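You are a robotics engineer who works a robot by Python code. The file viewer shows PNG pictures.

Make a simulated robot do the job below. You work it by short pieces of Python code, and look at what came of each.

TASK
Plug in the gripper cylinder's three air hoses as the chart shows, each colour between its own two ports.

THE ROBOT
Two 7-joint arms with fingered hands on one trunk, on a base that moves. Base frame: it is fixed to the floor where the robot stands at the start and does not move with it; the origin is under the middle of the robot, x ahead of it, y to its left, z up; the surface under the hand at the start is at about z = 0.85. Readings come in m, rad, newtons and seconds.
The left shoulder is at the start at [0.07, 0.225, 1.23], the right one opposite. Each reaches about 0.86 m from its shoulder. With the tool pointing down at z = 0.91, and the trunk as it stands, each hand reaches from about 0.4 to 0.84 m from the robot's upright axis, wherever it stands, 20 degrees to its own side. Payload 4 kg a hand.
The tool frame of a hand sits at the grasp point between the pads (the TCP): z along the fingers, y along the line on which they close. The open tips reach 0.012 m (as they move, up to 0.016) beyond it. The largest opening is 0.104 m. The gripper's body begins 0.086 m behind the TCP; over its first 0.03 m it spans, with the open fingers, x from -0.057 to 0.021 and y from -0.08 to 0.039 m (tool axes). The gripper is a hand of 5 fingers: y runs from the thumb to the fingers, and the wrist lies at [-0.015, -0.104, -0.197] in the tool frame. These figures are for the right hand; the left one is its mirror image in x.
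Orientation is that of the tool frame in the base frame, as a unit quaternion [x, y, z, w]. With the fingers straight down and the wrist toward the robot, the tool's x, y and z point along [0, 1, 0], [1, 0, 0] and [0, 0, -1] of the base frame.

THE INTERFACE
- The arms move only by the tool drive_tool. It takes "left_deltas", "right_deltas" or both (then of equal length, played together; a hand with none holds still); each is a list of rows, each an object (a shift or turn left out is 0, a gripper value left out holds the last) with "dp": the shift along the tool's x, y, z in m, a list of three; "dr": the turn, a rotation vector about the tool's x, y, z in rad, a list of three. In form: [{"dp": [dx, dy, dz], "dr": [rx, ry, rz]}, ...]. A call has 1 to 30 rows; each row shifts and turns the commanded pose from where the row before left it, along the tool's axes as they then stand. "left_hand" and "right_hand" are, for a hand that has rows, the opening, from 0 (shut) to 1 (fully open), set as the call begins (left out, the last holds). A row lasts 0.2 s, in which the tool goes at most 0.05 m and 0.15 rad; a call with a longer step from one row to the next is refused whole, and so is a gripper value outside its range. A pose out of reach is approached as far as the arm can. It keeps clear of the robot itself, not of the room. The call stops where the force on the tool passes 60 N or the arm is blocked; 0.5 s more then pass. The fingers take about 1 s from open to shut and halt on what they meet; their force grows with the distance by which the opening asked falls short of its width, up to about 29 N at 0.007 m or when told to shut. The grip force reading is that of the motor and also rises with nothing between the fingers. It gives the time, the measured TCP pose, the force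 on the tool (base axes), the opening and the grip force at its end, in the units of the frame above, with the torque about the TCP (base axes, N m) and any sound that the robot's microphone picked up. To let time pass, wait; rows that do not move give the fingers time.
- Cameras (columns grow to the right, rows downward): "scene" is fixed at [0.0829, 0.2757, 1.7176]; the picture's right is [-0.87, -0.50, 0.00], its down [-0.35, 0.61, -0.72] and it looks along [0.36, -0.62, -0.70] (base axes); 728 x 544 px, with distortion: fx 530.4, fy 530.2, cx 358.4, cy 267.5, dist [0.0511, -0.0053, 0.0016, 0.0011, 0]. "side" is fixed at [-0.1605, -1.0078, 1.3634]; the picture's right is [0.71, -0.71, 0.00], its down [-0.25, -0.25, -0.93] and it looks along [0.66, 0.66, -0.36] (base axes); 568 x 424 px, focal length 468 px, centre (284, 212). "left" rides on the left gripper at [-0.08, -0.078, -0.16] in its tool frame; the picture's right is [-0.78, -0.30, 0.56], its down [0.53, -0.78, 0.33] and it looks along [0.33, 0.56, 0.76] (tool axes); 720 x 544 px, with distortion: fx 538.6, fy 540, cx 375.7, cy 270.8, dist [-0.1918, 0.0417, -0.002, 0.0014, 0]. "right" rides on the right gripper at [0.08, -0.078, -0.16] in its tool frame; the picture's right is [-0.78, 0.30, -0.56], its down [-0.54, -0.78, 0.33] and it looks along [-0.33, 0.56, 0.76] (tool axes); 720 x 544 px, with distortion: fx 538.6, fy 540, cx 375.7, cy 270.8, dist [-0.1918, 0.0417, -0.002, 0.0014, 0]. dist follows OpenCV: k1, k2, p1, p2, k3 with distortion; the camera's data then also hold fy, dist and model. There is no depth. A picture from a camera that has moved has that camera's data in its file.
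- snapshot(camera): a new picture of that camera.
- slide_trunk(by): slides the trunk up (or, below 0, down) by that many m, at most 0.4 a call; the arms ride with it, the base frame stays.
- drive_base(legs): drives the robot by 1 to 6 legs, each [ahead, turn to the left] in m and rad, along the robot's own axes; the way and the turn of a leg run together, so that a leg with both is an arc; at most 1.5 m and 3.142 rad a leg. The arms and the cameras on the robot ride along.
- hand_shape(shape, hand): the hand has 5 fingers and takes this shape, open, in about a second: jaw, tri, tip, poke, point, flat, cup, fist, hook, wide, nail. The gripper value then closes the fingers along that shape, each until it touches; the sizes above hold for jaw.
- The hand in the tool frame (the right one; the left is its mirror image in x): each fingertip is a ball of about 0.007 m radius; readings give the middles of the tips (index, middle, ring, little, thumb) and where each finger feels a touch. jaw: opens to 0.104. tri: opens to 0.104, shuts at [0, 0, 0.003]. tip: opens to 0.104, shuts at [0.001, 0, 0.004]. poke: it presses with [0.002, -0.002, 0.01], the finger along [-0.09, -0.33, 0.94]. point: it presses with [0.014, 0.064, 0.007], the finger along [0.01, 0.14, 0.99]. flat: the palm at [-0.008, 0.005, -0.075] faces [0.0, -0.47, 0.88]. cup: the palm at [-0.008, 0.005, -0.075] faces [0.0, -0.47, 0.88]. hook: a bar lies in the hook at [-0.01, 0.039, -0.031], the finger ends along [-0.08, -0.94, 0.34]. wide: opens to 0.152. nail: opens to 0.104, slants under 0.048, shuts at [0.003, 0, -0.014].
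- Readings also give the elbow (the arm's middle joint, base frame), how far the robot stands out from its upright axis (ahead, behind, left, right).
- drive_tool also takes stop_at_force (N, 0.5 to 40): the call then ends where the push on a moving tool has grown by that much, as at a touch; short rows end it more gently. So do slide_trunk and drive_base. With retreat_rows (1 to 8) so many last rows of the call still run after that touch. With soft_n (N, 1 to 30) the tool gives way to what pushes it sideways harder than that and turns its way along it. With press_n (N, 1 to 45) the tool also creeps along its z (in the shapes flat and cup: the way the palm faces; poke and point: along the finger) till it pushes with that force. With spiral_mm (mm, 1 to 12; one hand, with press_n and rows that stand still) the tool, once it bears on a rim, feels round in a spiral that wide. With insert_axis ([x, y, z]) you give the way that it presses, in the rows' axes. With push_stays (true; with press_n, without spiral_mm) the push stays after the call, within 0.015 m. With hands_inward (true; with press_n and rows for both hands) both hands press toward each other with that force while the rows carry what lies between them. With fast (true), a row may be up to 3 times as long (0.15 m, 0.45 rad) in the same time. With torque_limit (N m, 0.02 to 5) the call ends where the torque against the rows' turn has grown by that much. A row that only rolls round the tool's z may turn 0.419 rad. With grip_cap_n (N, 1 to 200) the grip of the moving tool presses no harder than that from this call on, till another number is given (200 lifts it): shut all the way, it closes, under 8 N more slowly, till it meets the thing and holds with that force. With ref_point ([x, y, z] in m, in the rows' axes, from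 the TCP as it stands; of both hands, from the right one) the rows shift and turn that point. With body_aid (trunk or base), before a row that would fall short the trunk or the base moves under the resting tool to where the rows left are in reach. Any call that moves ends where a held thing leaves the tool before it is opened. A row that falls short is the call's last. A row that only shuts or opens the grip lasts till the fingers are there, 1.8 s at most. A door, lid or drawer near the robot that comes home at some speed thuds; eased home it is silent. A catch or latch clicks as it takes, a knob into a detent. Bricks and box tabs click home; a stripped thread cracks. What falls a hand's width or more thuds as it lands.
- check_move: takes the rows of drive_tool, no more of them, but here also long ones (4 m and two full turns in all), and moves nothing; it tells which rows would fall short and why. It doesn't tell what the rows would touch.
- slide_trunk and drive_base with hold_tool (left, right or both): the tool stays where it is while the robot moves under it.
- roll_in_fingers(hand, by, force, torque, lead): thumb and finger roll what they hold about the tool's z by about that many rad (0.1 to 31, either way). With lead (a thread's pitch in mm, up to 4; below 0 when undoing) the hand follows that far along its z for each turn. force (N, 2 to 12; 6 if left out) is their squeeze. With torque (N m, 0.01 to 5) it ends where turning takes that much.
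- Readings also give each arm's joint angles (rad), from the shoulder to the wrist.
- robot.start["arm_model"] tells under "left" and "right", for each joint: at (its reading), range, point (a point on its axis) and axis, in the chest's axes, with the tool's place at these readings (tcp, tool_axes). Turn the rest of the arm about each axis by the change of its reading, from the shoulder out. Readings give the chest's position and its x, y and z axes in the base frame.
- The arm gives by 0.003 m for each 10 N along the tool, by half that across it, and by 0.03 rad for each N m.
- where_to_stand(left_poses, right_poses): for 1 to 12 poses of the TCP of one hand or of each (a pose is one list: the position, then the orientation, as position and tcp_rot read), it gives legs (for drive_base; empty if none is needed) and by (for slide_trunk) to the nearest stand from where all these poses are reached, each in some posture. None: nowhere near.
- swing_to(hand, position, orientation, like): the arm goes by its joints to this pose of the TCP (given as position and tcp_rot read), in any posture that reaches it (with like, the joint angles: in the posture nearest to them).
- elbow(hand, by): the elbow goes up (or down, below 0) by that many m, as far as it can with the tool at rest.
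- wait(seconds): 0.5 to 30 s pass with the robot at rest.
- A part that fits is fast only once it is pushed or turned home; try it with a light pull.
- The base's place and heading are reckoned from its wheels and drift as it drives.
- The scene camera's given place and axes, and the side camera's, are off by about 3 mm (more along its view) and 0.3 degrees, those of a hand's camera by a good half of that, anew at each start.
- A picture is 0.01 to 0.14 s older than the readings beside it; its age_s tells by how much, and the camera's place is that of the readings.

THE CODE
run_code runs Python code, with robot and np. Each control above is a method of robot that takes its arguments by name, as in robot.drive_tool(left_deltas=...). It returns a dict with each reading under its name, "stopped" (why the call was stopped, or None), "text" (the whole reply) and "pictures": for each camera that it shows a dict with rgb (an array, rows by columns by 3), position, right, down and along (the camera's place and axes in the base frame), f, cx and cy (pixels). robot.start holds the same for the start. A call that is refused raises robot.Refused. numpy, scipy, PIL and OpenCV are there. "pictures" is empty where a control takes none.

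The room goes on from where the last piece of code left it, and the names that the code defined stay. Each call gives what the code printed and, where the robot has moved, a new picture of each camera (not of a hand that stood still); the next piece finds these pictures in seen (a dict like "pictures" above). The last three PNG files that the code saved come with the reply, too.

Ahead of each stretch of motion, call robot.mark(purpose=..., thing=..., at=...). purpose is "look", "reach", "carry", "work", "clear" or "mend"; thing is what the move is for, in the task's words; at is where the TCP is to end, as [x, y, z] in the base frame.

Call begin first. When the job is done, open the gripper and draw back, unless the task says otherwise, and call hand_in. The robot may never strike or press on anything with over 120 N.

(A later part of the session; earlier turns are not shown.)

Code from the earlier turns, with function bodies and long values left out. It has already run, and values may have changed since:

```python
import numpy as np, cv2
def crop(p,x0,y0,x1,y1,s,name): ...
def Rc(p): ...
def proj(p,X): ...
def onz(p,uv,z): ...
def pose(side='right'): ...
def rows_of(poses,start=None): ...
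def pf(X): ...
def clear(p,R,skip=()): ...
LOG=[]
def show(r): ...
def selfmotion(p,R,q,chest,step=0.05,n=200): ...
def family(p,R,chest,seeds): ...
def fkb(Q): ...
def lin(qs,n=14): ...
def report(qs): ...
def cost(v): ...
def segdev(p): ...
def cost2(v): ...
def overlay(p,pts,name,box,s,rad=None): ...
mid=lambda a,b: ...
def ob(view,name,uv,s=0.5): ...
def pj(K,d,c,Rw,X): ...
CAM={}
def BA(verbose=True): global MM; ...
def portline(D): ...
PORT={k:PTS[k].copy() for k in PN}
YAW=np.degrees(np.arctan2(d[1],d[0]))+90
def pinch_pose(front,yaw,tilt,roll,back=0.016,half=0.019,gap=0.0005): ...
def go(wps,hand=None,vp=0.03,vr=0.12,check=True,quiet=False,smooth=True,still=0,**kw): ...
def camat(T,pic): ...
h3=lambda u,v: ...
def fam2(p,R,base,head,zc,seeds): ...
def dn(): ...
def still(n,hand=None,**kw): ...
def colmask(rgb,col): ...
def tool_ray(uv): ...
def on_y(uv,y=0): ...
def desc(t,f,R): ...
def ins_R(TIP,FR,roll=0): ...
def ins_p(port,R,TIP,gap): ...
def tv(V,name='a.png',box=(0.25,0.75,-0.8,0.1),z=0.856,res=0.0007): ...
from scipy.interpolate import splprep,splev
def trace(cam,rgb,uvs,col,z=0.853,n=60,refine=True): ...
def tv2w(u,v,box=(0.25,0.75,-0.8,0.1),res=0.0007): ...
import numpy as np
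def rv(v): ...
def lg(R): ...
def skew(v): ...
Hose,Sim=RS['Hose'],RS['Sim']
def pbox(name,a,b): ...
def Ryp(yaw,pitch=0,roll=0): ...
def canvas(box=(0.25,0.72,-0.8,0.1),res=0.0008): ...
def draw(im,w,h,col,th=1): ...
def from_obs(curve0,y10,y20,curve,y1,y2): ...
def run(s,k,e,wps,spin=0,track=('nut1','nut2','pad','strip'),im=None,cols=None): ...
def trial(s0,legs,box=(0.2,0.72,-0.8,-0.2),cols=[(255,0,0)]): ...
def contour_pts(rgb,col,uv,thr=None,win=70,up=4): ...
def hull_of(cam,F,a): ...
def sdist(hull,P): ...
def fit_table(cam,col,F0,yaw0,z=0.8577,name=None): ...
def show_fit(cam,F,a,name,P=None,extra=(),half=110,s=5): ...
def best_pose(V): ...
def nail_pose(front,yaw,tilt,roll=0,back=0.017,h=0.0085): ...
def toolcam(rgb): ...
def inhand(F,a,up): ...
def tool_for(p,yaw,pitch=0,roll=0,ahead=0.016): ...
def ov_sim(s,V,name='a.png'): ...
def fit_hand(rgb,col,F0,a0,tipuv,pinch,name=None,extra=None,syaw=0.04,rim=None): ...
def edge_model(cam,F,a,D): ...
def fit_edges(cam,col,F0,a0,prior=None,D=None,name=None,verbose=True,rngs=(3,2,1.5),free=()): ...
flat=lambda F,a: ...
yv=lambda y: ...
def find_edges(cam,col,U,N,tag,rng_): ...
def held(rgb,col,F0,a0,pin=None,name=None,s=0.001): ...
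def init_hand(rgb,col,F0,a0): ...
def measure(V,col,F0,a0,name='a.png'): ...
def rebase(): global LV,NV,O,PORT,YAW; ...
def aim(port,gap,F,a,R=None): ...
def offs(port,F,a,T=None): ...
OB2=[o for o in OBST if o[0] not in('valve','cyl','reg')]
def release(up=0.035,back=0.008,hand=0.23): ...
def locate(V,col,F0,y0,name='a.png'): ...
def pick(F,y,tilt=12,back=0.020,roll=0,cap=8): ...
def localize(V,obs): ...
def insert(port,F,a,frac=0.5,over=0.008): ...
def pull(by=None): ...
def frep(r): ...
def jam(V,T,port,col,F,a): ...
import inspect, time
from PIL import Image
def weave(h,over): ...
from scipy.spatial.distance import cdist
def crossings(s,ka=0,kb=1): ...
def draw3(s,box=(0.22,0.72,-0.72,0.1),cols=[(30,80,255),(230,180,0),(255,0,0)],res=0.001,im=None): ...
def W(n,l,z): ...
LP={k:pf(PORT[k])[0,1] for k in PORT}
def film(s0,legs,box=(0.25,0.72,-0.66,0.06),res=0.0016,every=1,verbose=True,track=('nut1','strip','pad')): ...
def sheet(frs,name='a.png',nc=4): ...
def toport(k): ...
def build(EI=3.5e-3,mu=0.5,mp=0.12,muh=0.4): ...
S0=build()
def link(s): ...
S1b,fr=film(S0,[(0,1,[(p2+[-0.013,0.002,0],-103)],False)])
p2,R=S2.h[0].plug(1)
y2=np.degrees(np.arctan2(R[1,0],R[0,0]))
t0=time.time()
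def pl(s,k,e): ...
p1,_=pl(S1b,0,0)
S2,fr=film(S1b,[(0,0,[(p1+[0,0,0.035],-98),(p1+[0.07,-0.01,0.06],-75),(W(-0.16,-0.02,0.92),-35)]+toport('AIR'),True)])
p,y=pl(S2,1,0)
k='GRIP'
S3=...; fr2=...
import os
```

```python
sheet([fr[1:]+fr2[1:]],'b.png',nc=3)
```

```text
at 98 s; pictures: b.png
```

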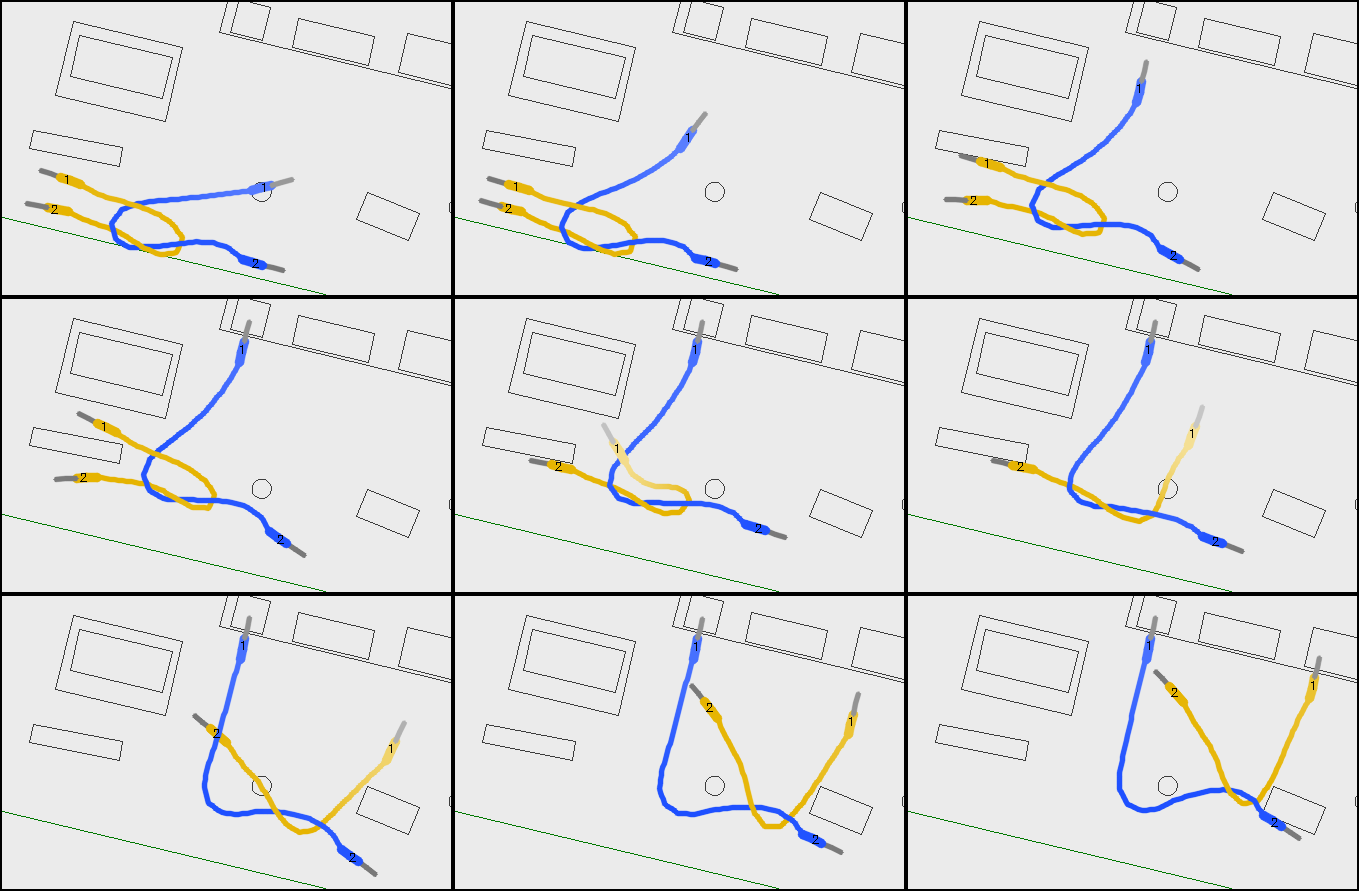

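```python
print(os.cpu_count(),len(os.sched_getaffinity(0)))
t0=time.time()
p,y=pl(S2,0,1)
S3,f1=film(S2,[(0,1,[(p+[0,0,0.05],y),(p+[0.06,-0.0,0.13],-80),(W(-0.17,LP['P'],0.99),-30)]+toport('P'),True)],every=0);print(link(S3),time.time()-t0)
p,y=pl(S3,1,0);k='GRIP'
S4,f2=film(S3,[(1,0,[(p+[0,0,0.05],y),(np.array([0.48,-0.25,1.0]),30),(W(-0.14,-0.1,1.02),-20),(W(-0.13,LP[k],0.98),-25)]+toport(k),True)]);print(link(S4),time.time()-t0)
p,y=pl(S4,1,1);k='B'
S5,f3=film(S4,[(1,1,[(p+[0,0,0.06],y),(W(-0.16,-0.1,0.99),30)]+toport(k),True)]);print(link(S5),time.time()-t0,{k:v for k,v in S5.force.items() if k[0]=='hold'})
sheet([f1+f2[1:]+f3],'b.png',nc=4)
```

```text
2 2
(0, 1) {'nut1': (0.0, 0.017), 'strip': (0.11, -0.001), 'pad': (0.0, 0.1)} F,M [4.891 0.066]
    Y 1 [ 0.495 -0.136  0.858] yaw 83 pitch -6 n,l [-0.21  0.15]
    Y 2 [ 0.41  -0.162  0.855] yaw 105 pitch 4 n,l [-0.287  0.105]
[-1, -1, -1, -1] 28.421295166015625
(1, 0) {'nut1': (1.74, -0.003), 'strip': (0.07, -0.001), 'pad': (0.0, 0.059)} F,M [5.884 0.151]
    Y 2 [ 0.408 -0.205  0.864] yaw 104 pitch -15 n,l [-0.279  0.063]
[-1, -1, -1, -1] 62.537370681762695
(1, 1) {'nut1': (1.57, -0.004), 'strip': (0.0, 0.069), 'pad': (0.0, 0.059)} F,M [4.871 0.077]
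[-1, -1, -1, -1] 99.91866779327393 {('hold', 0, 1): (array([-4.3024,  0.8081, -1.0267]), array([ 0.0022, -0.0689,  0.0223])), ('hold', 0, 0): (array([-4.3558,  0.4044, -0.4417]), array([ 0.0327, -0.0092,  0.058 ])), ('hold', 1, 0): (array([-2.5359,  3.0456, -0.0698]), array([ 0.0292, -0.0412,  0.0288])), ('hold', 1, 1): (array([-4.6054,  1.0461,  1.1935]), array([0.0415, 0.0068, 0.0142]))}
at 98 s; pictures: b.png
```

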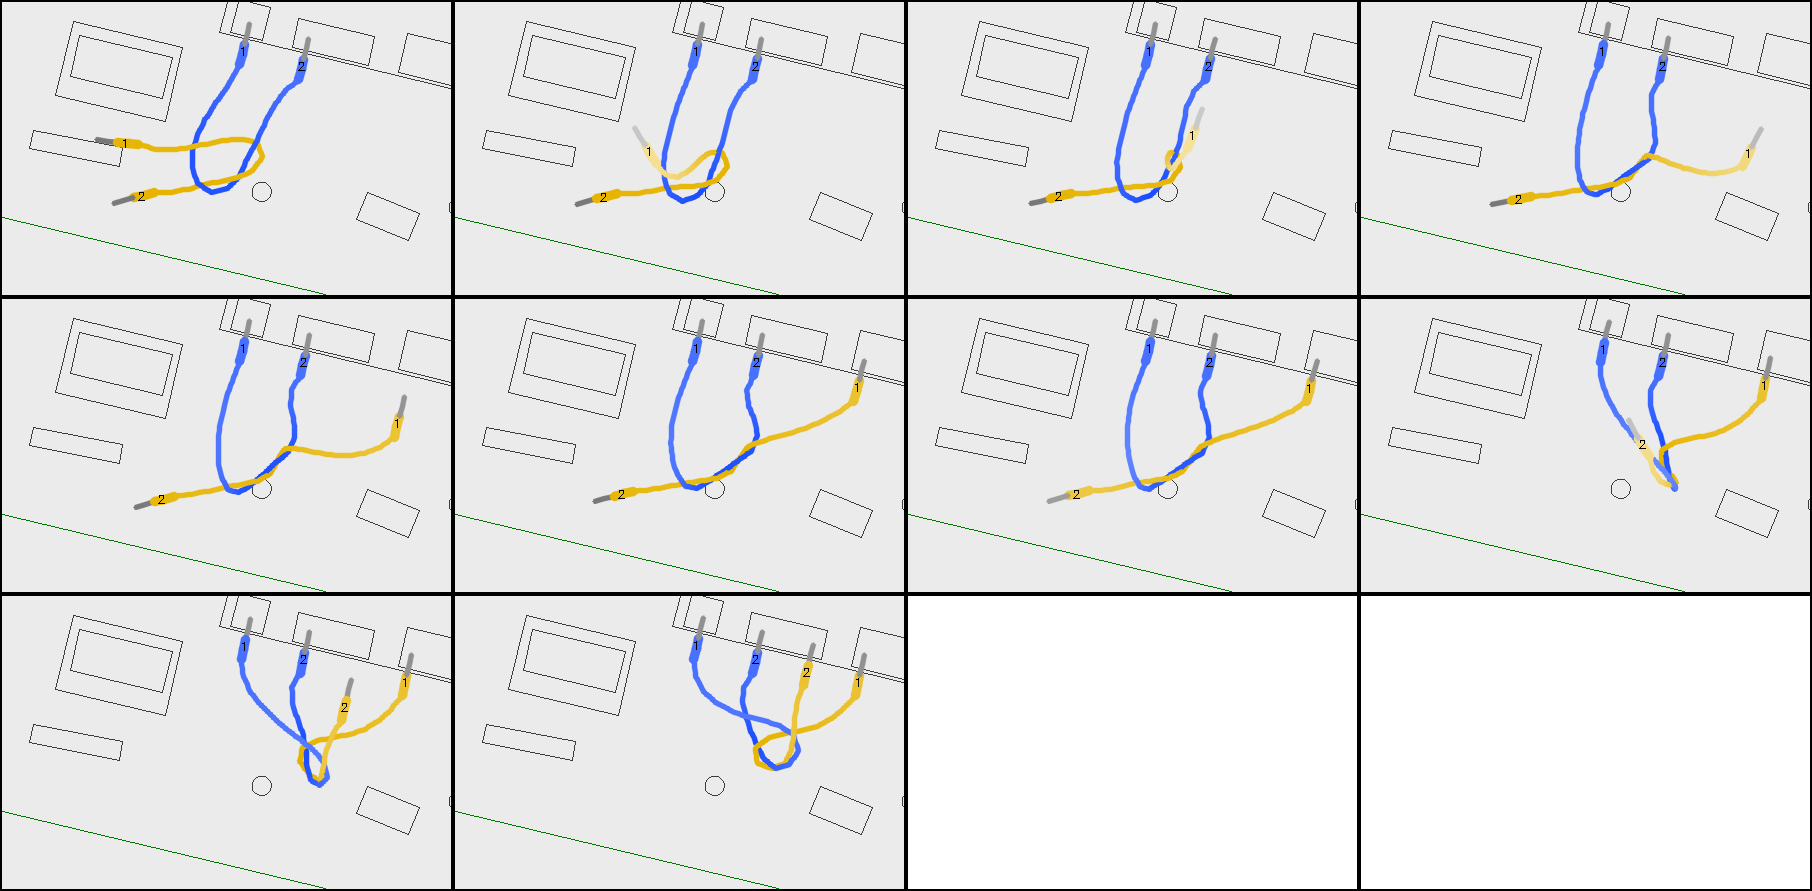

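```python
for k,v in list(globals().items()):
    if type(v).__name__=='Sim' and len(v.h)==1:
        print(k,[v.h[0].plug(e)[0].round(3) for e in (0,1)],list(v.h[0].hold))
V={c:robot.snapshot(camera=c)['pictures'][c] for c in ['right','scene','side']}
crop(V['scene'],(290,170,480,330),'a.png',6) if False else None
def cropz(rgb,box,z,name,step=10):
    x0,y0,x1,y1=box;im=cv2.resize(rgb[y0:y1,x0:x1],None,fx=z,fy=z,interpolation=cv2.INTER_CUBIC)
    for x in range(int(np.ceil(x0/step))*step,x1,step): cv2.putText(im,str(x),(int((x-x0+.5)*z)-10,10),0,.35,(255,255,255));cv2.line(im,(int((x-x0+.5)*z),12),(int((x-x0+.5)*z),18),(255,255,255))
    for y in range(int(np.ceil(y0/step))*step,y1,step): cv2.putText(im,str(y),(0,int((y-y0+.5)*z)+3),0,.35,(255,255,255));cv2.line(im,(24,int((y-y0+.5)*z)),(30,int((y-y0+.5)*z)),(255,255,255))
    Image.fromarray(im).save(name)
cropz(V['scene']['rgb'],(290,170,480,340),5,'a.png');cropz(V['side']['rgb'],(230,230,470,380),5,'b.png')
```

```text
s3 [array([ 0.501, -0.608,  0.856]), array([ 0.617, -0.463,  0.9  ])] [1]
S10 [array([ 0.555, -0.67 ,  0.856]), array([ 0.523, -0.699,  0.856])] []
sA [array([ 0.555, -0.671,  0.856]), array([ 0.485, -0.704,  0.856])] []
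sB [array([ 0.523, -0.623,  0.856]), array([ 0.611, -0.461,  0.901])] [1]
sC [array([ 0.537, -0.667,  0.855]), array([ 0.553, -0.715,  0.9  ])] [1]
sD [array([ 0.612, -0.462,  0.901]), array([ 0.492, -0.688,  0.856])] [0]
sE [array([ 0.612, -0.461,  0.901]), array([ 0.553, -0.71 ,  0.9  ])] [0, 1]
s0 [array([ 0.556, -0.671,  0.856]), array([ 0.49 , -0.706,  0.886])] [1]
s1 [array([ 0.555, -0.676,  0.856]), array([ 0.505, -0.635,  1.009])] [1]
s2 [array([ 0.501, -0.608,  0.856]), array([ 0.617, -0.463,  0.9  ])] [1]
sq [array([ 0.557, -0.712,  0.9  ]), array([ 0.618, -0.463,  0.9  ])] [1, 0]
at 98 s; pictures: a.png, b.png
```

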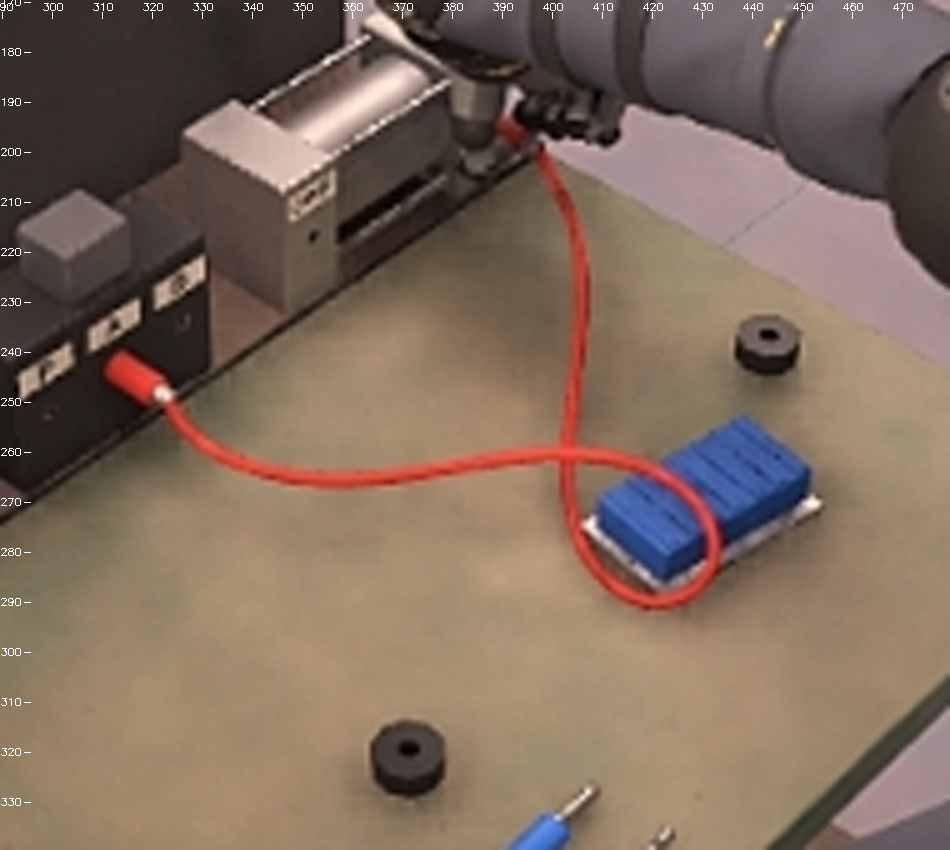

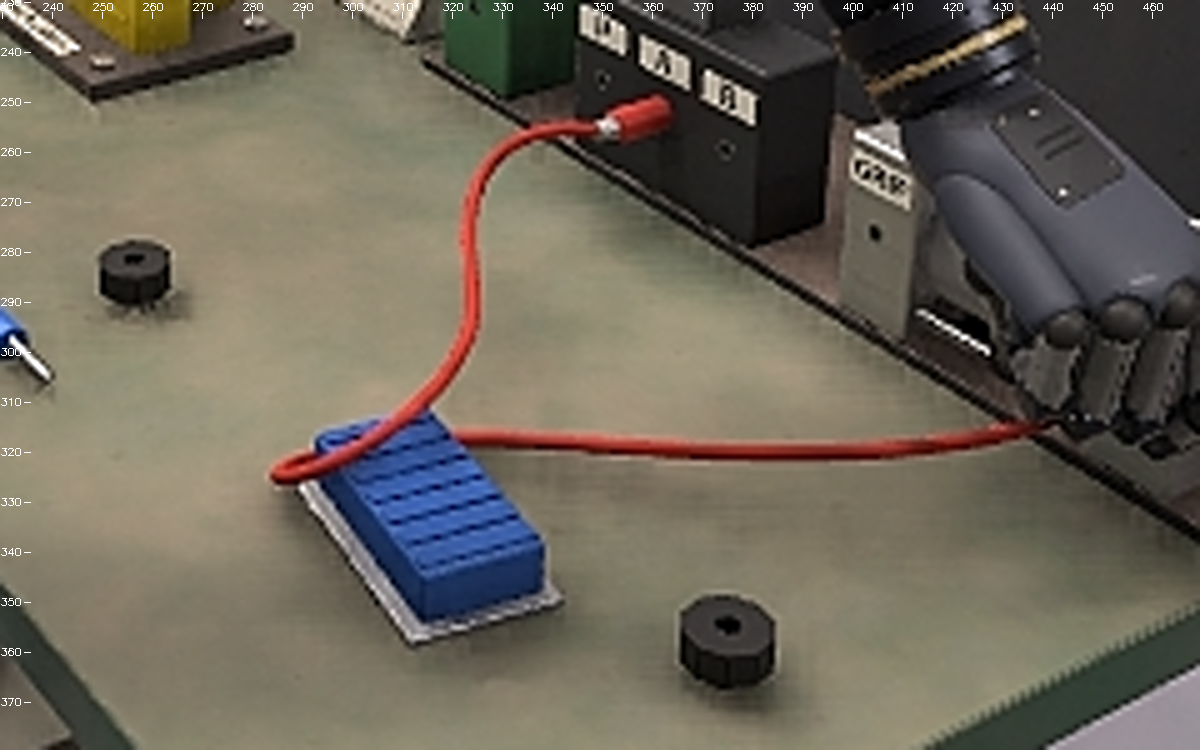

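```python
a=robot.start['pictures']['scene']['rgb'];b=V['scene']['rgb']
box=(340,220,480,340);x0,y0,x1,y1=box
Image.fromarray(np.hstack([cv2.resize(i[y0:y1,x0:x1],None,fx=5,fy=5,interpolation=cv2.INTER_CUBIC) for i in (a,b)])).save('a.png')
us=np.array([(165,398),(200,440),(260,470),(340,481),(440,470),(560,453),(640,465),(695,500),(714,550),(695,592),(655,602),(610,582),(578,535),(567,470),(574,380),(583,300),(574,220),(545,160)])/5+[290,170]-.5
ud=np.array([(600,128),(550,128),(500,155),(472,205),(470,280),(465,335),(430,390),(375,437),(320,466),(277,476),(290,462),(330,450),(455,437),(600,445),(750,452),(900,447),(1040,428)])/5+[230,230]-.5
def dense(u,n=500):
    tck,_=splprep(u.T,s=0,k=3);return np.array(splev(np.linspace(0,1,n),tck)).T
from scipy.optimize import least_squares
Us=dense(us,60);Ud=dense(ud)
def fz(z):
    X=np.array([onz(CAM['scene'],u,zz) for u,zz in zip(Us,z)]);U=proj(CAM['side'],X);d=cdist(U,Ud).min(1)
    return np.r_[d,np.diff(z,2)/0.0006,(z[0]-0.9)/0.001,(z[-1]-0.9)/0.002,np.minimum(z-0.853,0)/0.0005]
z0=np.interp(np.arange(60),[0,15,25,35,42,59],[0.9,0.87,0.88,0.875,0.856,0.898]);res=least_squares(fz,z0,x_scale=0.003);z=res.x
REDC=np.array([onz(CAM['scene'],u,zz) for u,zz in zip(Us,z)]);print(REDC[::3].round(3),res.cost,np.linalg.norm(np.diff(REDC,axis=0),axis=1).sum())
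```

```text
[[ 0.602 -0.458  0.901]
 [ 0.57  -0.441  0.901]
 [ 0.542 -0.442  0.898]
 [ 0.517 -0.453  0.894]
 [ 0.495 -0.469  0.892]
 [ 0.474 -0.488  0.892]
 [ 0.457 -0.514  0.886]
 [ 0.441 -0.545  0.871]
 [ 0.413 -0.552  0.874]
 [ 0.381 -0.542  0.882]
 [ 0.356 -0.524  0.877]
 [ 0.353 -0.499  0.864]
 [ 0.378 -0.492  0.855]
 [ 0.408 -0.506  0.854]
 [ 0.431 -0.533  0.857]
 [ 0.448 -0.565  0.862]
 [ 0.461 -0.598  0.868]
 [ 0.474 -0.631  0.877]
 [ 0.491 -0.664  0.885]
 [ 0.514 -0.692  0.893]] 199.20700109094702 0.6497773688526226
at 98 s; pictures: a.png
```

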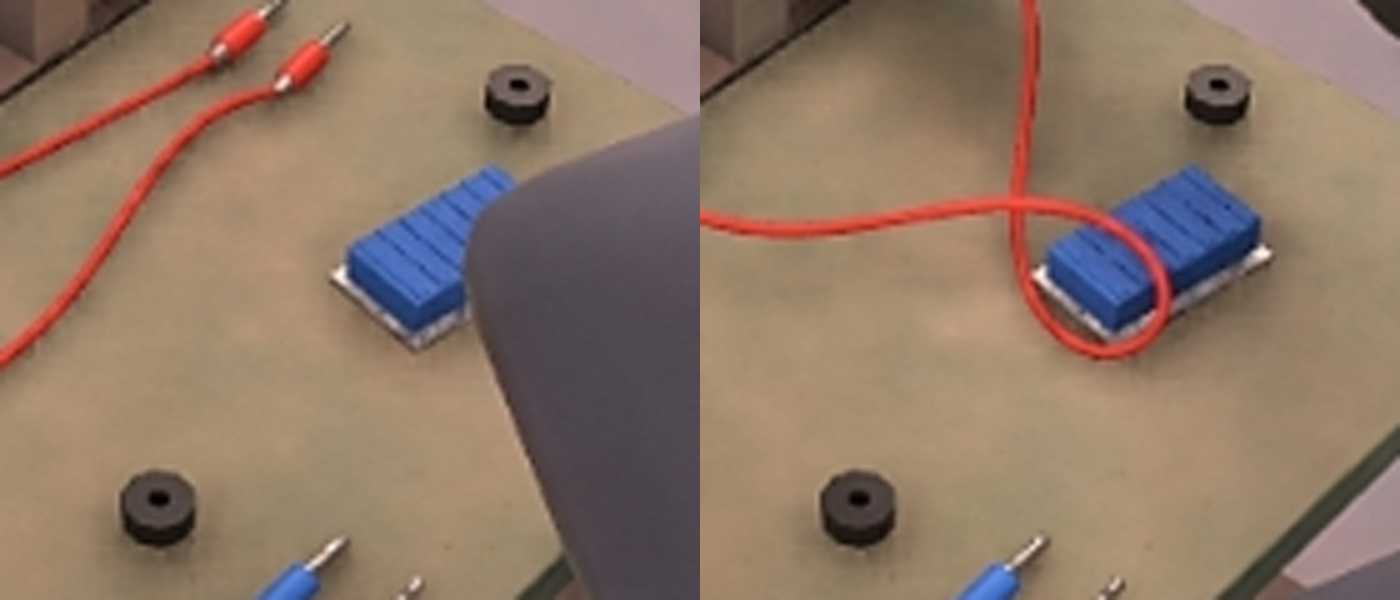

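```python
_sdf0=Sim.sdf
def _sdf(s,ob,X):
    if ob[1]!='caps': return _sdf0(s,ob,X)
    C=ob[2];A=C[:-1];D=C[1:]-A;t=np.clip(np.einsum('msk,sk->ms',X[:,None]-A[None],D)/(D*D).sum(1),0,1)
    v=X[:,None]-A[None]-t[...,None]*D[None];d=np.linalg.norm(v,axis=2);j=d.argmin(1);i=np.arange(len(X))
    return d[i,j]-0.004,v[i,j]/(d[i,j,None]+1e-12)
Sim.sdf=_sdf
RC=np.vstack([PORT['A'],REDC[::3],REDC[-1]]);RC[3:7,2]-=0.005
OB3=OB2+[('red','caps',RC,0,None)]
_canvas0=canvas
def canvas(box=(0.25,0.72,-0.8,0.1),res=0.0008):
    im,w=_canvas0(box,res);cv2.polylines(im,[w(RC)],False,(255,90,90),2);return im,w
S2.obst=OB3
t0=time.time()
p,y=pl(S2,1,0);k='B'
S3,f2=film(S2,[(1,0,[(p+[0,0,0.05],y),(np.array([0.50,-0.2,1.0]),30),(W(-0.12,-0.08,1.02),-10),(W(-0.11,LP[k],0.97),-15)]+toport(k),True)]);print(link(S3),time.time()-t0)
p,y=pl(S3,0,1)
S4,f3=film(S3,[(0,1,[(p+[0,0,0.06],y),(p+[0.06,0.02,0.14],-80),(W(-0.17,LP['P']+0.02,0.99),-30)]+toport('P'),True)]);print(link(S4),time.time()-t0)
sheet([f2[1:]+f3[1:]],'b.png',nc=3)
```

```text
(1, 0) {'nut1': (1.81, -0.003), 'strip': (0.1, -0.001), 'pad': (0.0, 0.016)} F,M [2.241 0.074]
    B 2 [ 0.362 -0.479  0.857] yaw -116 pitch -5 n,l [-0.261 -0.214]
    Y 2 [ 0.485 -0.216  0.856] yaw 62 pitch -5 n,l [-0.202  0.07 ]
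[-1, -1, -1] 42.266185998916626
(0, 1) {'nut1': (1.73, -0.003), 'strip': (0.0, 0.046), 'pad': (0.0, 0.016)} F,M [1.946 0.086]
    Y 2 [ 0.549 -0.268  0.857] yaw 61 pitch -7 n,l [-0.128  0.034]
[-1, -1] 71.63893675804138
at 98 s; pictures: b.png
```

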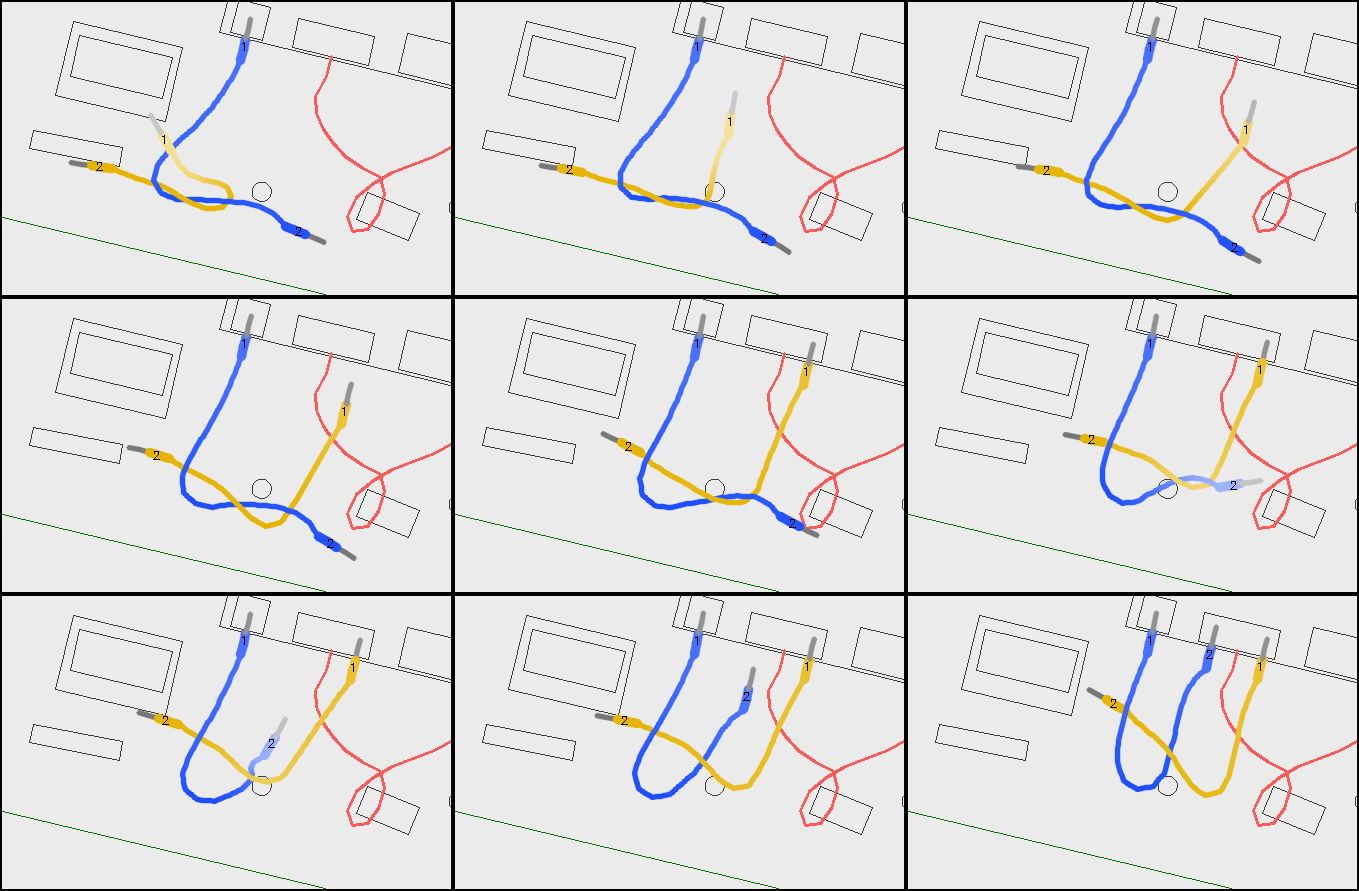

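```python
for r in LOG:
    if r.get('right_mean force'): print(r['t'],r['right_position'],r['right_mean force'],r['right_opening'])
def side3(s,box=(0.8,1.4,-0.66,0.06),res=0.0016,cols=[(30,80,255),(230,180,0)]):
    im=np.full((int((box[1]-box[0])/res),int((box[3]-box[2])/res),3),245,'u1');w=lambda X:np.round(np.c_[(box[3]-X[:,1])/res,(box[1]-X[:,2])/res]).astype(np.int32)
    cv2.polylines(im,[w(np.array([[0,0.1,0.85],[0,-0.8,0.85]]))],False,(0,120,0),1)
    cv2.polylines(im,[w(np.array([[0,-0.34,0.85],[0,-0.34,0.87],[0,-0.37,0.87],[0,-0.37,0.85]]))],False,(0,0,0),1)
    cv2.polylines(im,[w(RC)],False,(255,90,90),1)
    for k,h in enumerate(s.h): draw(im,w,h,cols[k],2)
    return im
_d3=draw3
def draw3(s,box=(0.25,0.72,-0.66,0.06),res=0.0016,**k):
    a=_d3(s,box,res=res,**k)
    return np.vstack([a,side3(s,(0.83,ZTOP,box[2],box[3]),res)]) if ZTOP else a
ZTOP=1.36
t0=time.time()
p,y=pl(S2,1,0)
E1,f2=film(S2,[(1,0,[(p+[0,0,0.05],y),(np.array([0.47,-0.13,1.05]),45,10),(np.array([0.46,-0.15,1.13]),30,25),(np.array([0.46,-0.18,1.2]),10,35),(np.array([0.46,-0.2,1.25]),0,45),(np.array([0.47,-0.22,1.3]),-10,45),(np.array([0.48,-0.25,1.34]),-10,45)],True)]);print(link(E1),time.time()-t0)
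sheet([f2[1:]],'b.png',nc=3)
```

```text
19.0 [0.5317, -0.6429, 0.8691] [-0.36, 0.18, 2.69] 0.0063
23.2 [0.5048, -0.6248, 0.9351] [0.2, -0.07, -0.23] 0.0311
31.2 [0.4937, -0.6382, 0.863] [0.27, -0.42, 2.92] 0.013
46.2 [0.4897, -0.7059, 0.866] [0.17, 0.11, -0.08] 0.0224
50.2 [0.4883, -0.7052, 0.8427] [0.09, 0.55, 3.16] 0.0105
51.7 [0.4884, -0.7055, 0.8711] [0.39, 0.13, -0.03] 0.0097
70.4 [0.6158, -0.4633, 0.8858] [2.79, -2.12, -1.37] 0.0071
71.5 [0.6147, -0.4609, 0.8874] [0.6, -0.68, -0.25] 0.0269
77.8 [0.4999, -0.5984, 0.8421] [0.25, 0.23, 2.57] 0.0106
90.3 [0.5365, -0.713, 0.8825] [-6.44, 3.07, -0.23] 0.0066
91.2 [0.5375, -0.7109, 0.8811] [-4.86, -0.03, -0.23] 0.0066
93.4 [0.5441, -0.7136, 0.8826] [-12.69, 3.31, -1.78] 0.0066
95.8 [0.5576, -0.7141, 0.8813] [-16.71, 4.32, -3.42] 0.0062
97.3 [0.5551, -0.7135, 0.8811] [1.21, -0.8, -2.78] 0.0061
98.0 [0.5547, -0.7133, 0.8811] [4.74, -1.59, -3.01] 0.0061
(1, 0) {'nut1': (0.05, -0.0), 'strip': (0.13, -0.001), 'pad': (0.0, 0.076)} F,M [1.968 0.084]
    B 2 [ 0.334 -0.322  1.178] yaw -154 pitch 22 n,l [-0.324 -0.068]
    Y 2 [ 0.493 -0.175  0.952] yaw 50 pitch -72 n,l [-0.203  0.111]
[-1, -1, 1, -1, -1] 24.988364934921265
at 98 s; pictures: b.png
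```

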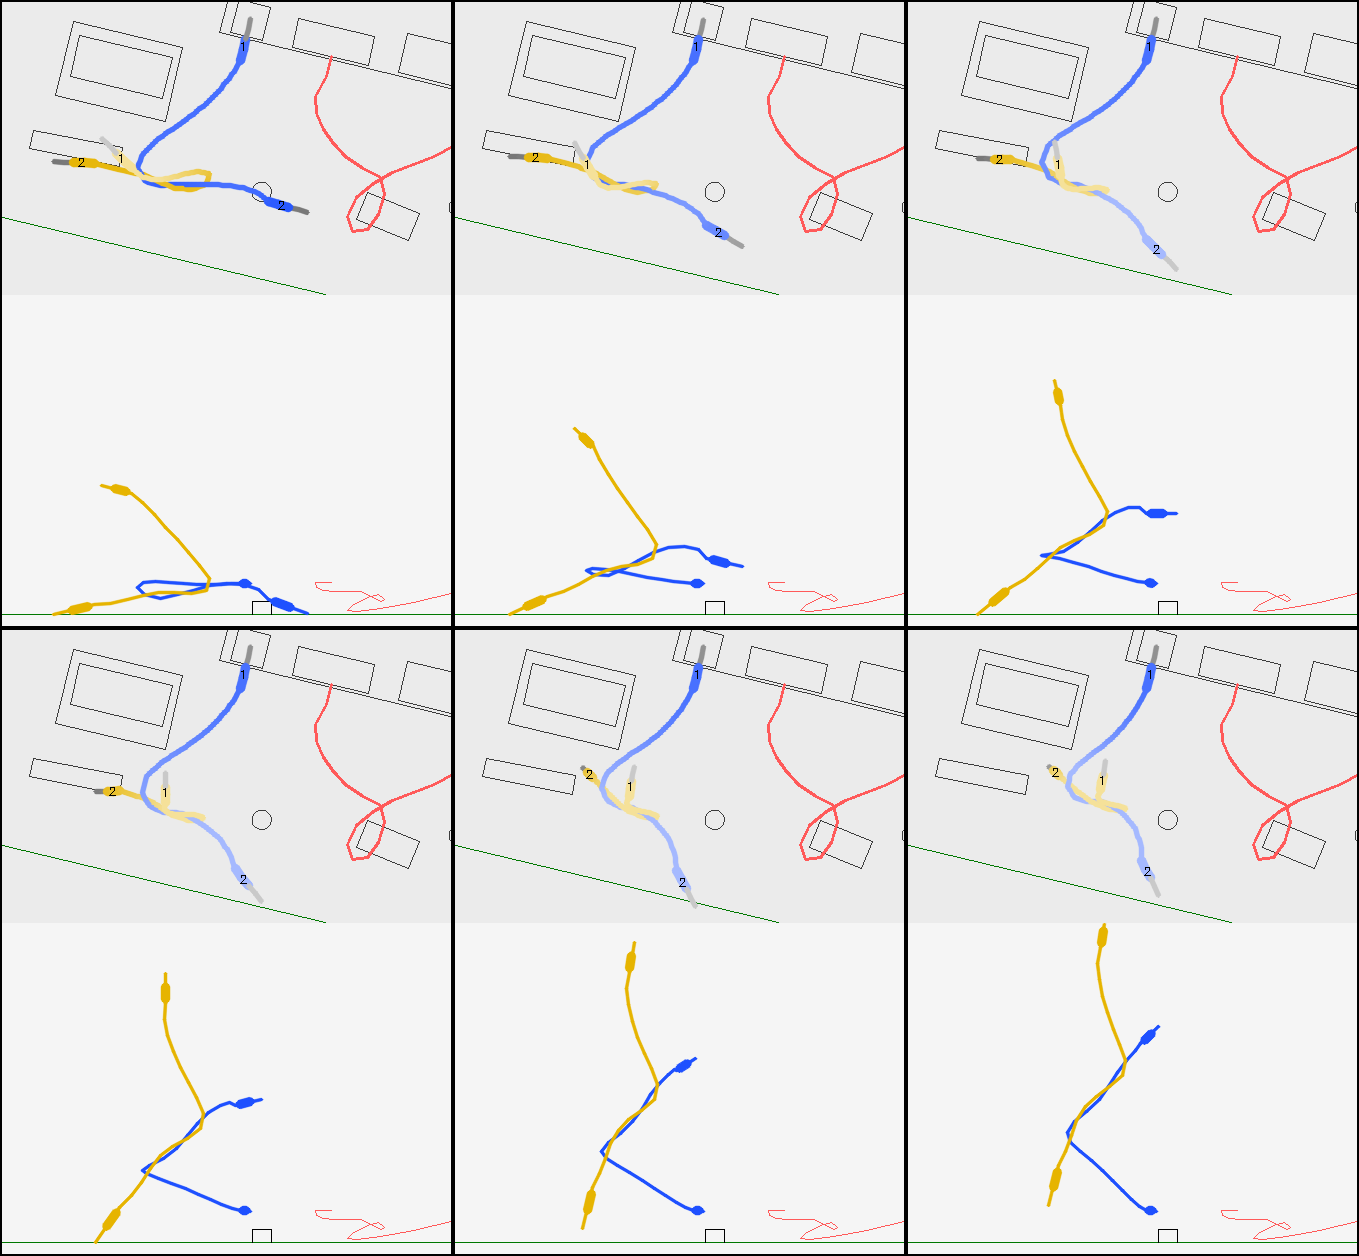

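```python
t0=time.time()
p,y=pl(S2,0,1)
SB,f1=film(S2,[(0,1,[(p+[0,0,0.05],y),(p+[0.06,0.01,0.13],-80),(W(-0.17,LP['P']+0.01,0.99),-30)]+toport('P'),True)],every=0);print(link(SB),time.time()-t0)
ZTOP=1.2
p,y=pl(SB,1,1)
u=np.array([0.02,1,0.4]);u/=np.linalg.norm(u)
E4,f2=film(SB,[(1,1,[(p+[0,0,0.03],y)]+[(p+[0,0,0.03]+u*d,90,15) for d in [0.1,0.18,0.26,0.32,0.38,0.44,0.5,0.55]],True)],box=(0.25,0.72,-0.56,0.4),res=0.0022);print(link(E4),time.time()-t0)
sheet([f2[1:]],'b.png',nc=4)
```

```text
(0, 1) {'nut1': (0.0, 0.016), 'strip': (0.09, -0.001), 'pad': (0.0, 0.102)} F,M [1.038 0.067]
    Y 1 [ 0.496 -0.136  0.857] yaw 87 pitch -5 n,l [-0.209  0.151]
    Y 2 [ 0.412 -0.17   0.855] yaw 109 pitch 5 n,l [-0.283  0.098]
[-1, -1, -1, -1] 18.47737145423889
(1, 1) {'nut1': (0.0, 0.024), 'strip': (0.1, -0.001), 'pad': (0.0, 0.172)} F,M [54.961  0.34 ]
    Y 1 [ 0.573 -0.118  0.904] yaw 42 pitch -64 n,l [-0.138  0.185]
[-1, -1] 44.31701898574829
at 98 s; pictures: b.png
```

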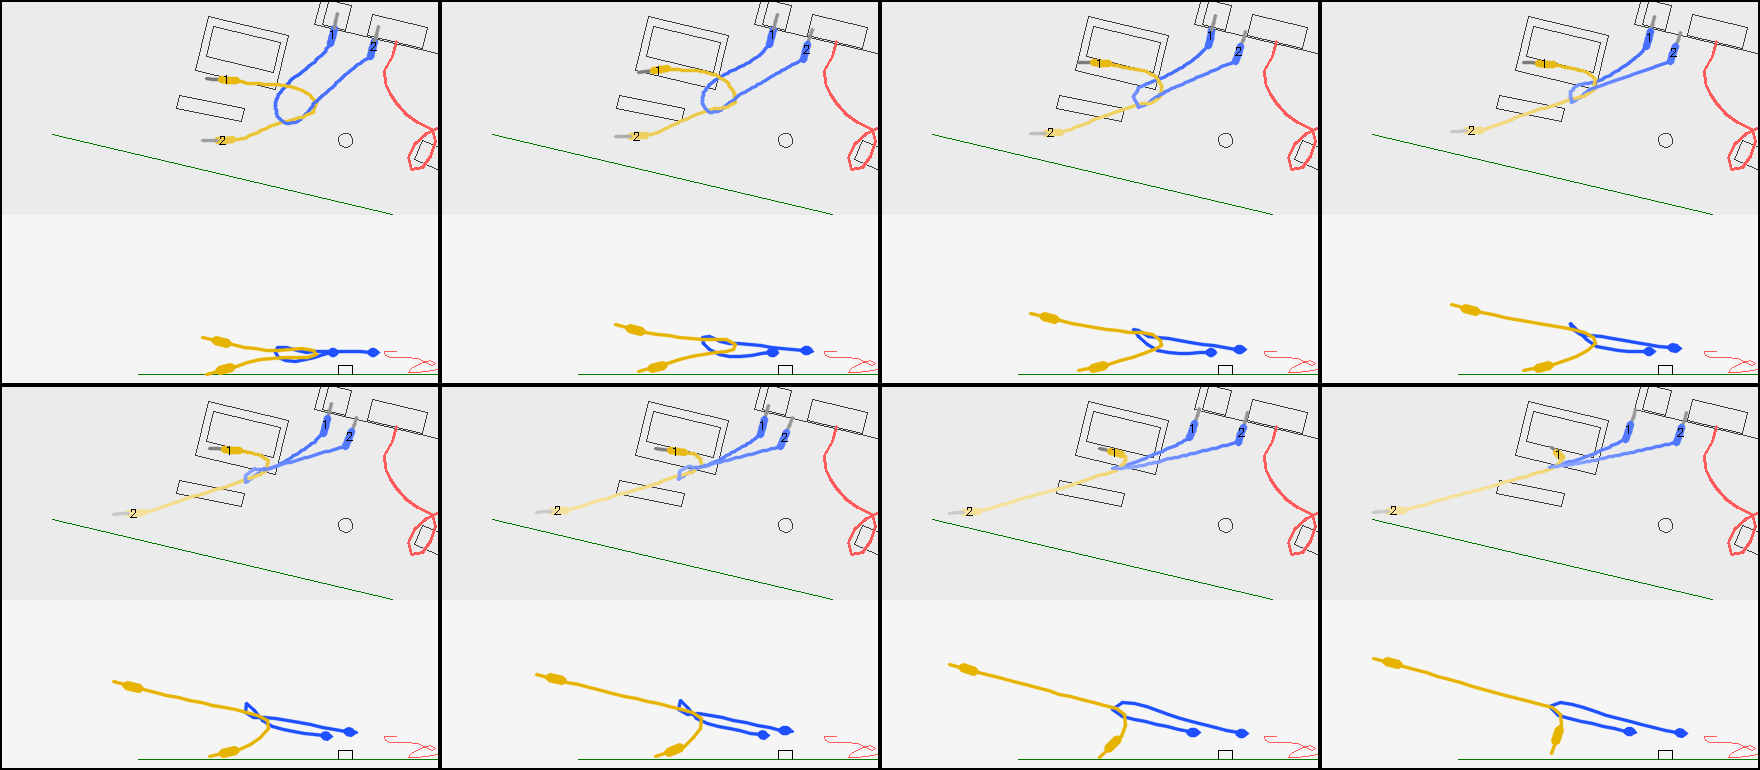

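```python
t0=time.time();ZTOP=0
p,y=pl(S2,1,0);frs=[];TT={}
for nm,(x1,y1,yaw) in {'a':(0.45,-0.44,-80),'b':(0.50,-0.41,-50)}.items():
    s,f2=film(S2,[(1,0,[(p+[0,0,0.06],y),(np.array([0.53,-0.22,0.99]),10),(np.array([(0.53+x1)/2,-0.35,0.97]),-40),(np.array([x1,y1,0.92]),yaw),(np.array([x1,y1,0.859]),yaw)],False)]);print(link(s),time.time()-t0)
    f2=f2[2:4]+[draw3(s)];q,yq=pl(s,0,1)
    s3_,f3=film(s,[(0,1,[(q+[0,0,0.05],yq),(q+[0.04,0.04,0.13],-80),(W(-0.19,-0.03,0.99),-30)]+toport('P'),True)]);print(link(s3_),time.time()-t0)
    TT[nm]=(s,s3_);frs.append(f2+f3)
sheet(frs,'b.png',nc=4)
```

```text
(1, 0) {'nut1': (0.18, -0.002), 'strip': (0.19, -0.001), 'pad': (0.0, 0.056)} F,M [1.12  0.054]
    B 2 [ 0.311 -0.4    0.857] yaw -125 pitch -6 n,l [-0.329 -0.149]
    Y 1 [ 0.487 -0.419  0.866] yaw -43 pitch -7 n,l [-0.153 -0.127]
    Y 2 [ 0.516 -0.155  0.856] yaw 47 pitch -1 n,l [-0.185  0.136]
[-1, -1, -1] 25.665565967559814
(0, 1) {'nut1': (0.23, -0.002), 'strip': (0.0, 0.028), 'pad': (0.0, 0.11)} F,M [0.903 0.061]
    Y 1 [ 0.508 -0.355  0.856] yaw -11 pitch 2 n,l [-0.147 -0.06 ]
    Y 2 [ 0.501 -0.251  0.856] yaw 24 pitch -3 n,l [-0.178  0.04 ]
[-1, -1, -1] 52.933526277542114
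(1, 0) {'nut1': (0.06, -0.0), 'strip': (0.35, -0.002), 'pad': (0.0, 0.06)} F,M [1.084 0.054]
    B 2 [ 0.326 -0.412  0.856] yaw -117 pitch -0 n,l [-0.312 -0.158]
    Y 1 [ 0.511 -0.401  0.856] yaw -39 pitch 2 n,l [-0.134 -0.105]
    Y 2 [ 0.456 -0.107  0.855] yaw 83 pitch 4 n,l [-0.255  0.169]
[-1, -1, -1] 73.6002049446106
(0, 1) {'nut1': (0.32, -0.001), 'strip': (0.52, -0.003), 'pad': (0.0, 0.085)} F,M [1.041 0.057]
    Y 1 [ 0.553 -0.325  0.856] yaw 0 pitch 2 n,l [-0.11 -0.02]
    Y 2 [ 0.507 -0.21   0.856] yaw 52 pitch -0 n,l [-0.182  0.081]
[-1, -1, -1] 97.01933598518372
at 98 s; pictures: b.png
```

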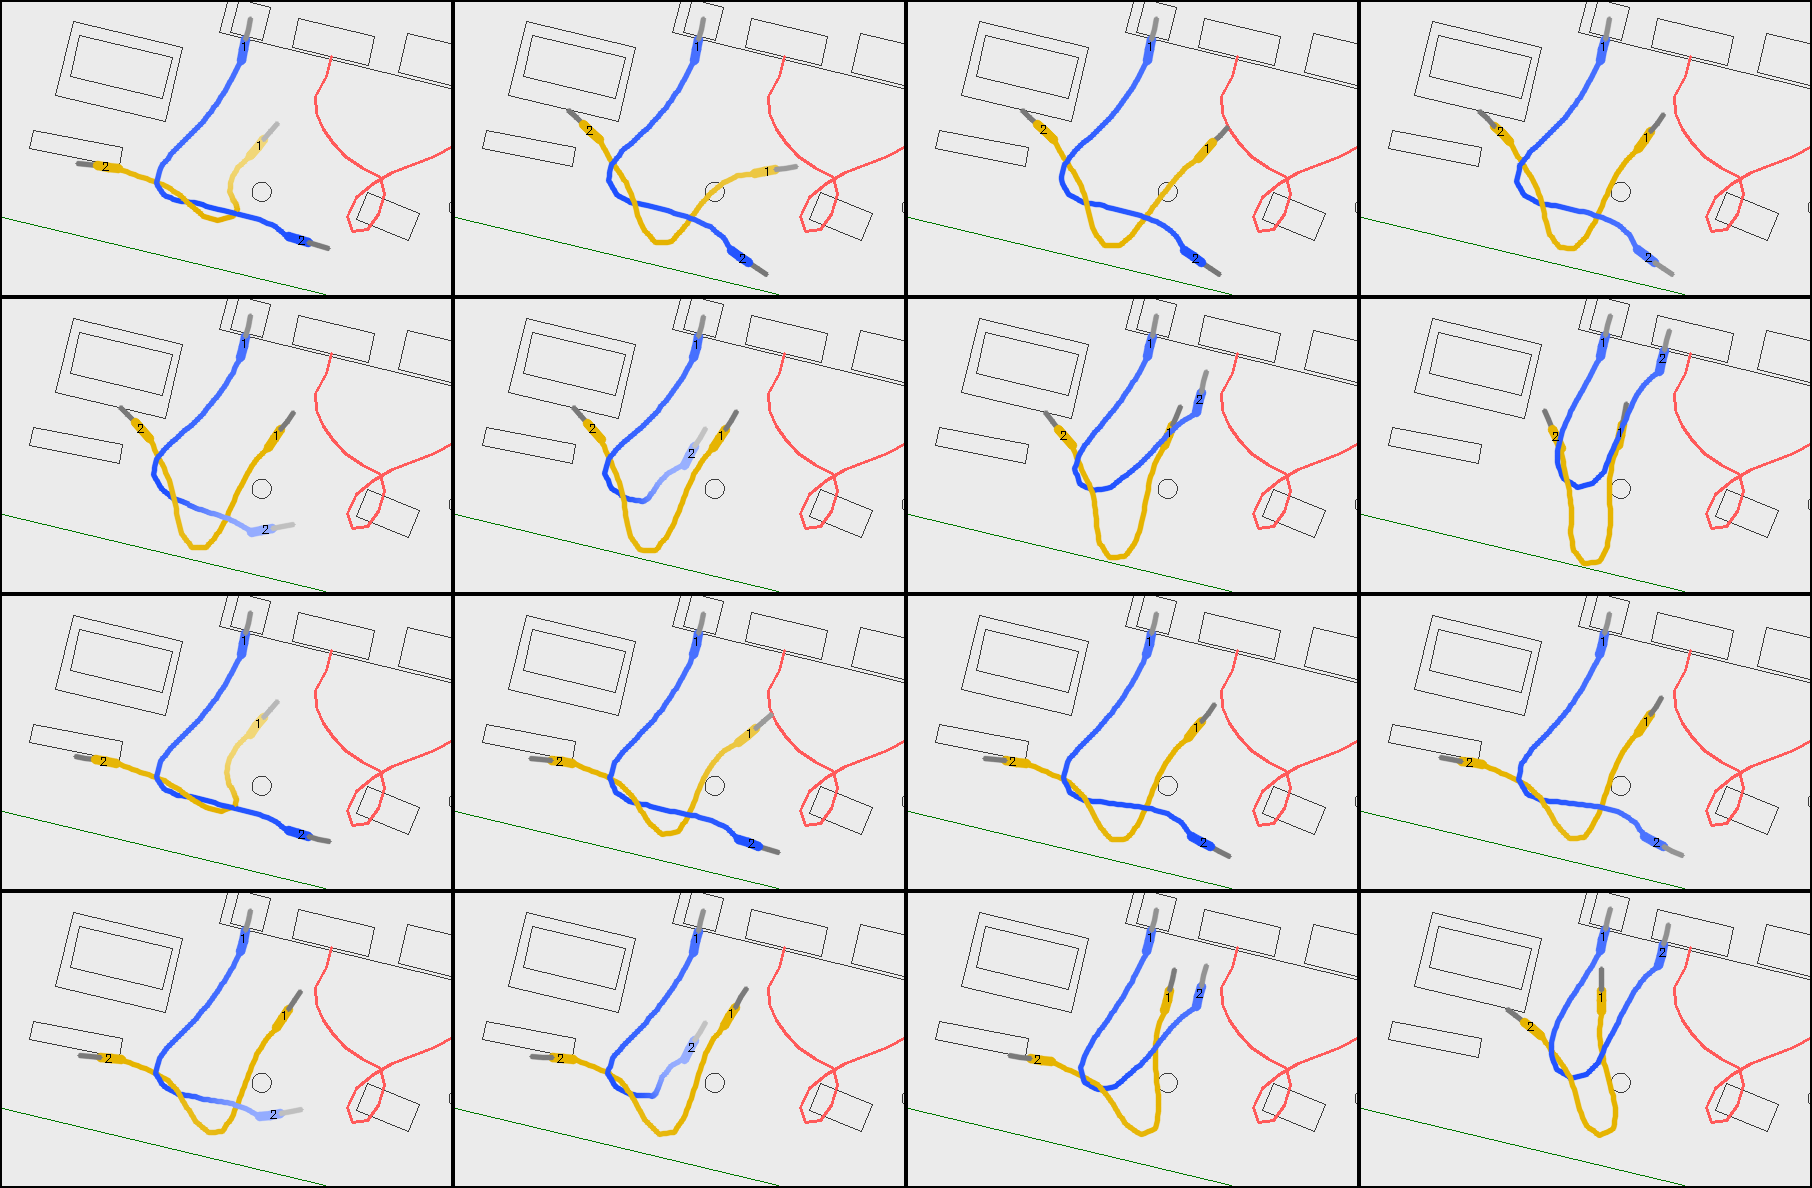

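```python
t0=time.time();ZTOP=1.15;frs=[]
p,y=pl(SB,1,0);OI={}
for k in ['GRIP','B']:
    s,f2=film(SB,[(1,0,[(p+[0,0,0.08],y),(np.array([0.52,-0.17,1.08]),40,10),(np.array([0.54,-0.25,1.13]),0,10),(W(-0.09,-0.12,1.12),-15,10),(W(-0.08,LP[k],1.04),-15),(W(-0.07,LP[k],0.91),YAW),(W(-0.016,LP[k],0.9),YAW)],True)]);print(link(s),time.time()-t0)
    OI[k]=s;frs.append([f2[i] for i in (2,4,5,6)])
sheet(frs,'b.png',nc=4)
```

```text
(1, 0) {'nut1': (0.12, -0.001), 'strip': (0.07, -0.0), 'pad': (0.0, 0.066)} F,M [2.105 0.137]
    Y 2 [ 0.353 -0.273  0.863] yaw 123 pitch -15 n,l [-0.317 -0.016]
[-1, -1, -1, -1] 55.886494636535645
(1, 0) {'nut1': (0.44, -0.003), 'strip': (0.07, -0.0), 'pad': (0.0, 0.084)} F,M [2.105 0.137]
    Y 2 [ 0.511 -0.239  0.856] yaw 71 pitch -2 n,l [-0.171  0.054]
[-1, -1, -1, -1] 101.61440682411194
at 98 s; pictures: b.png
```

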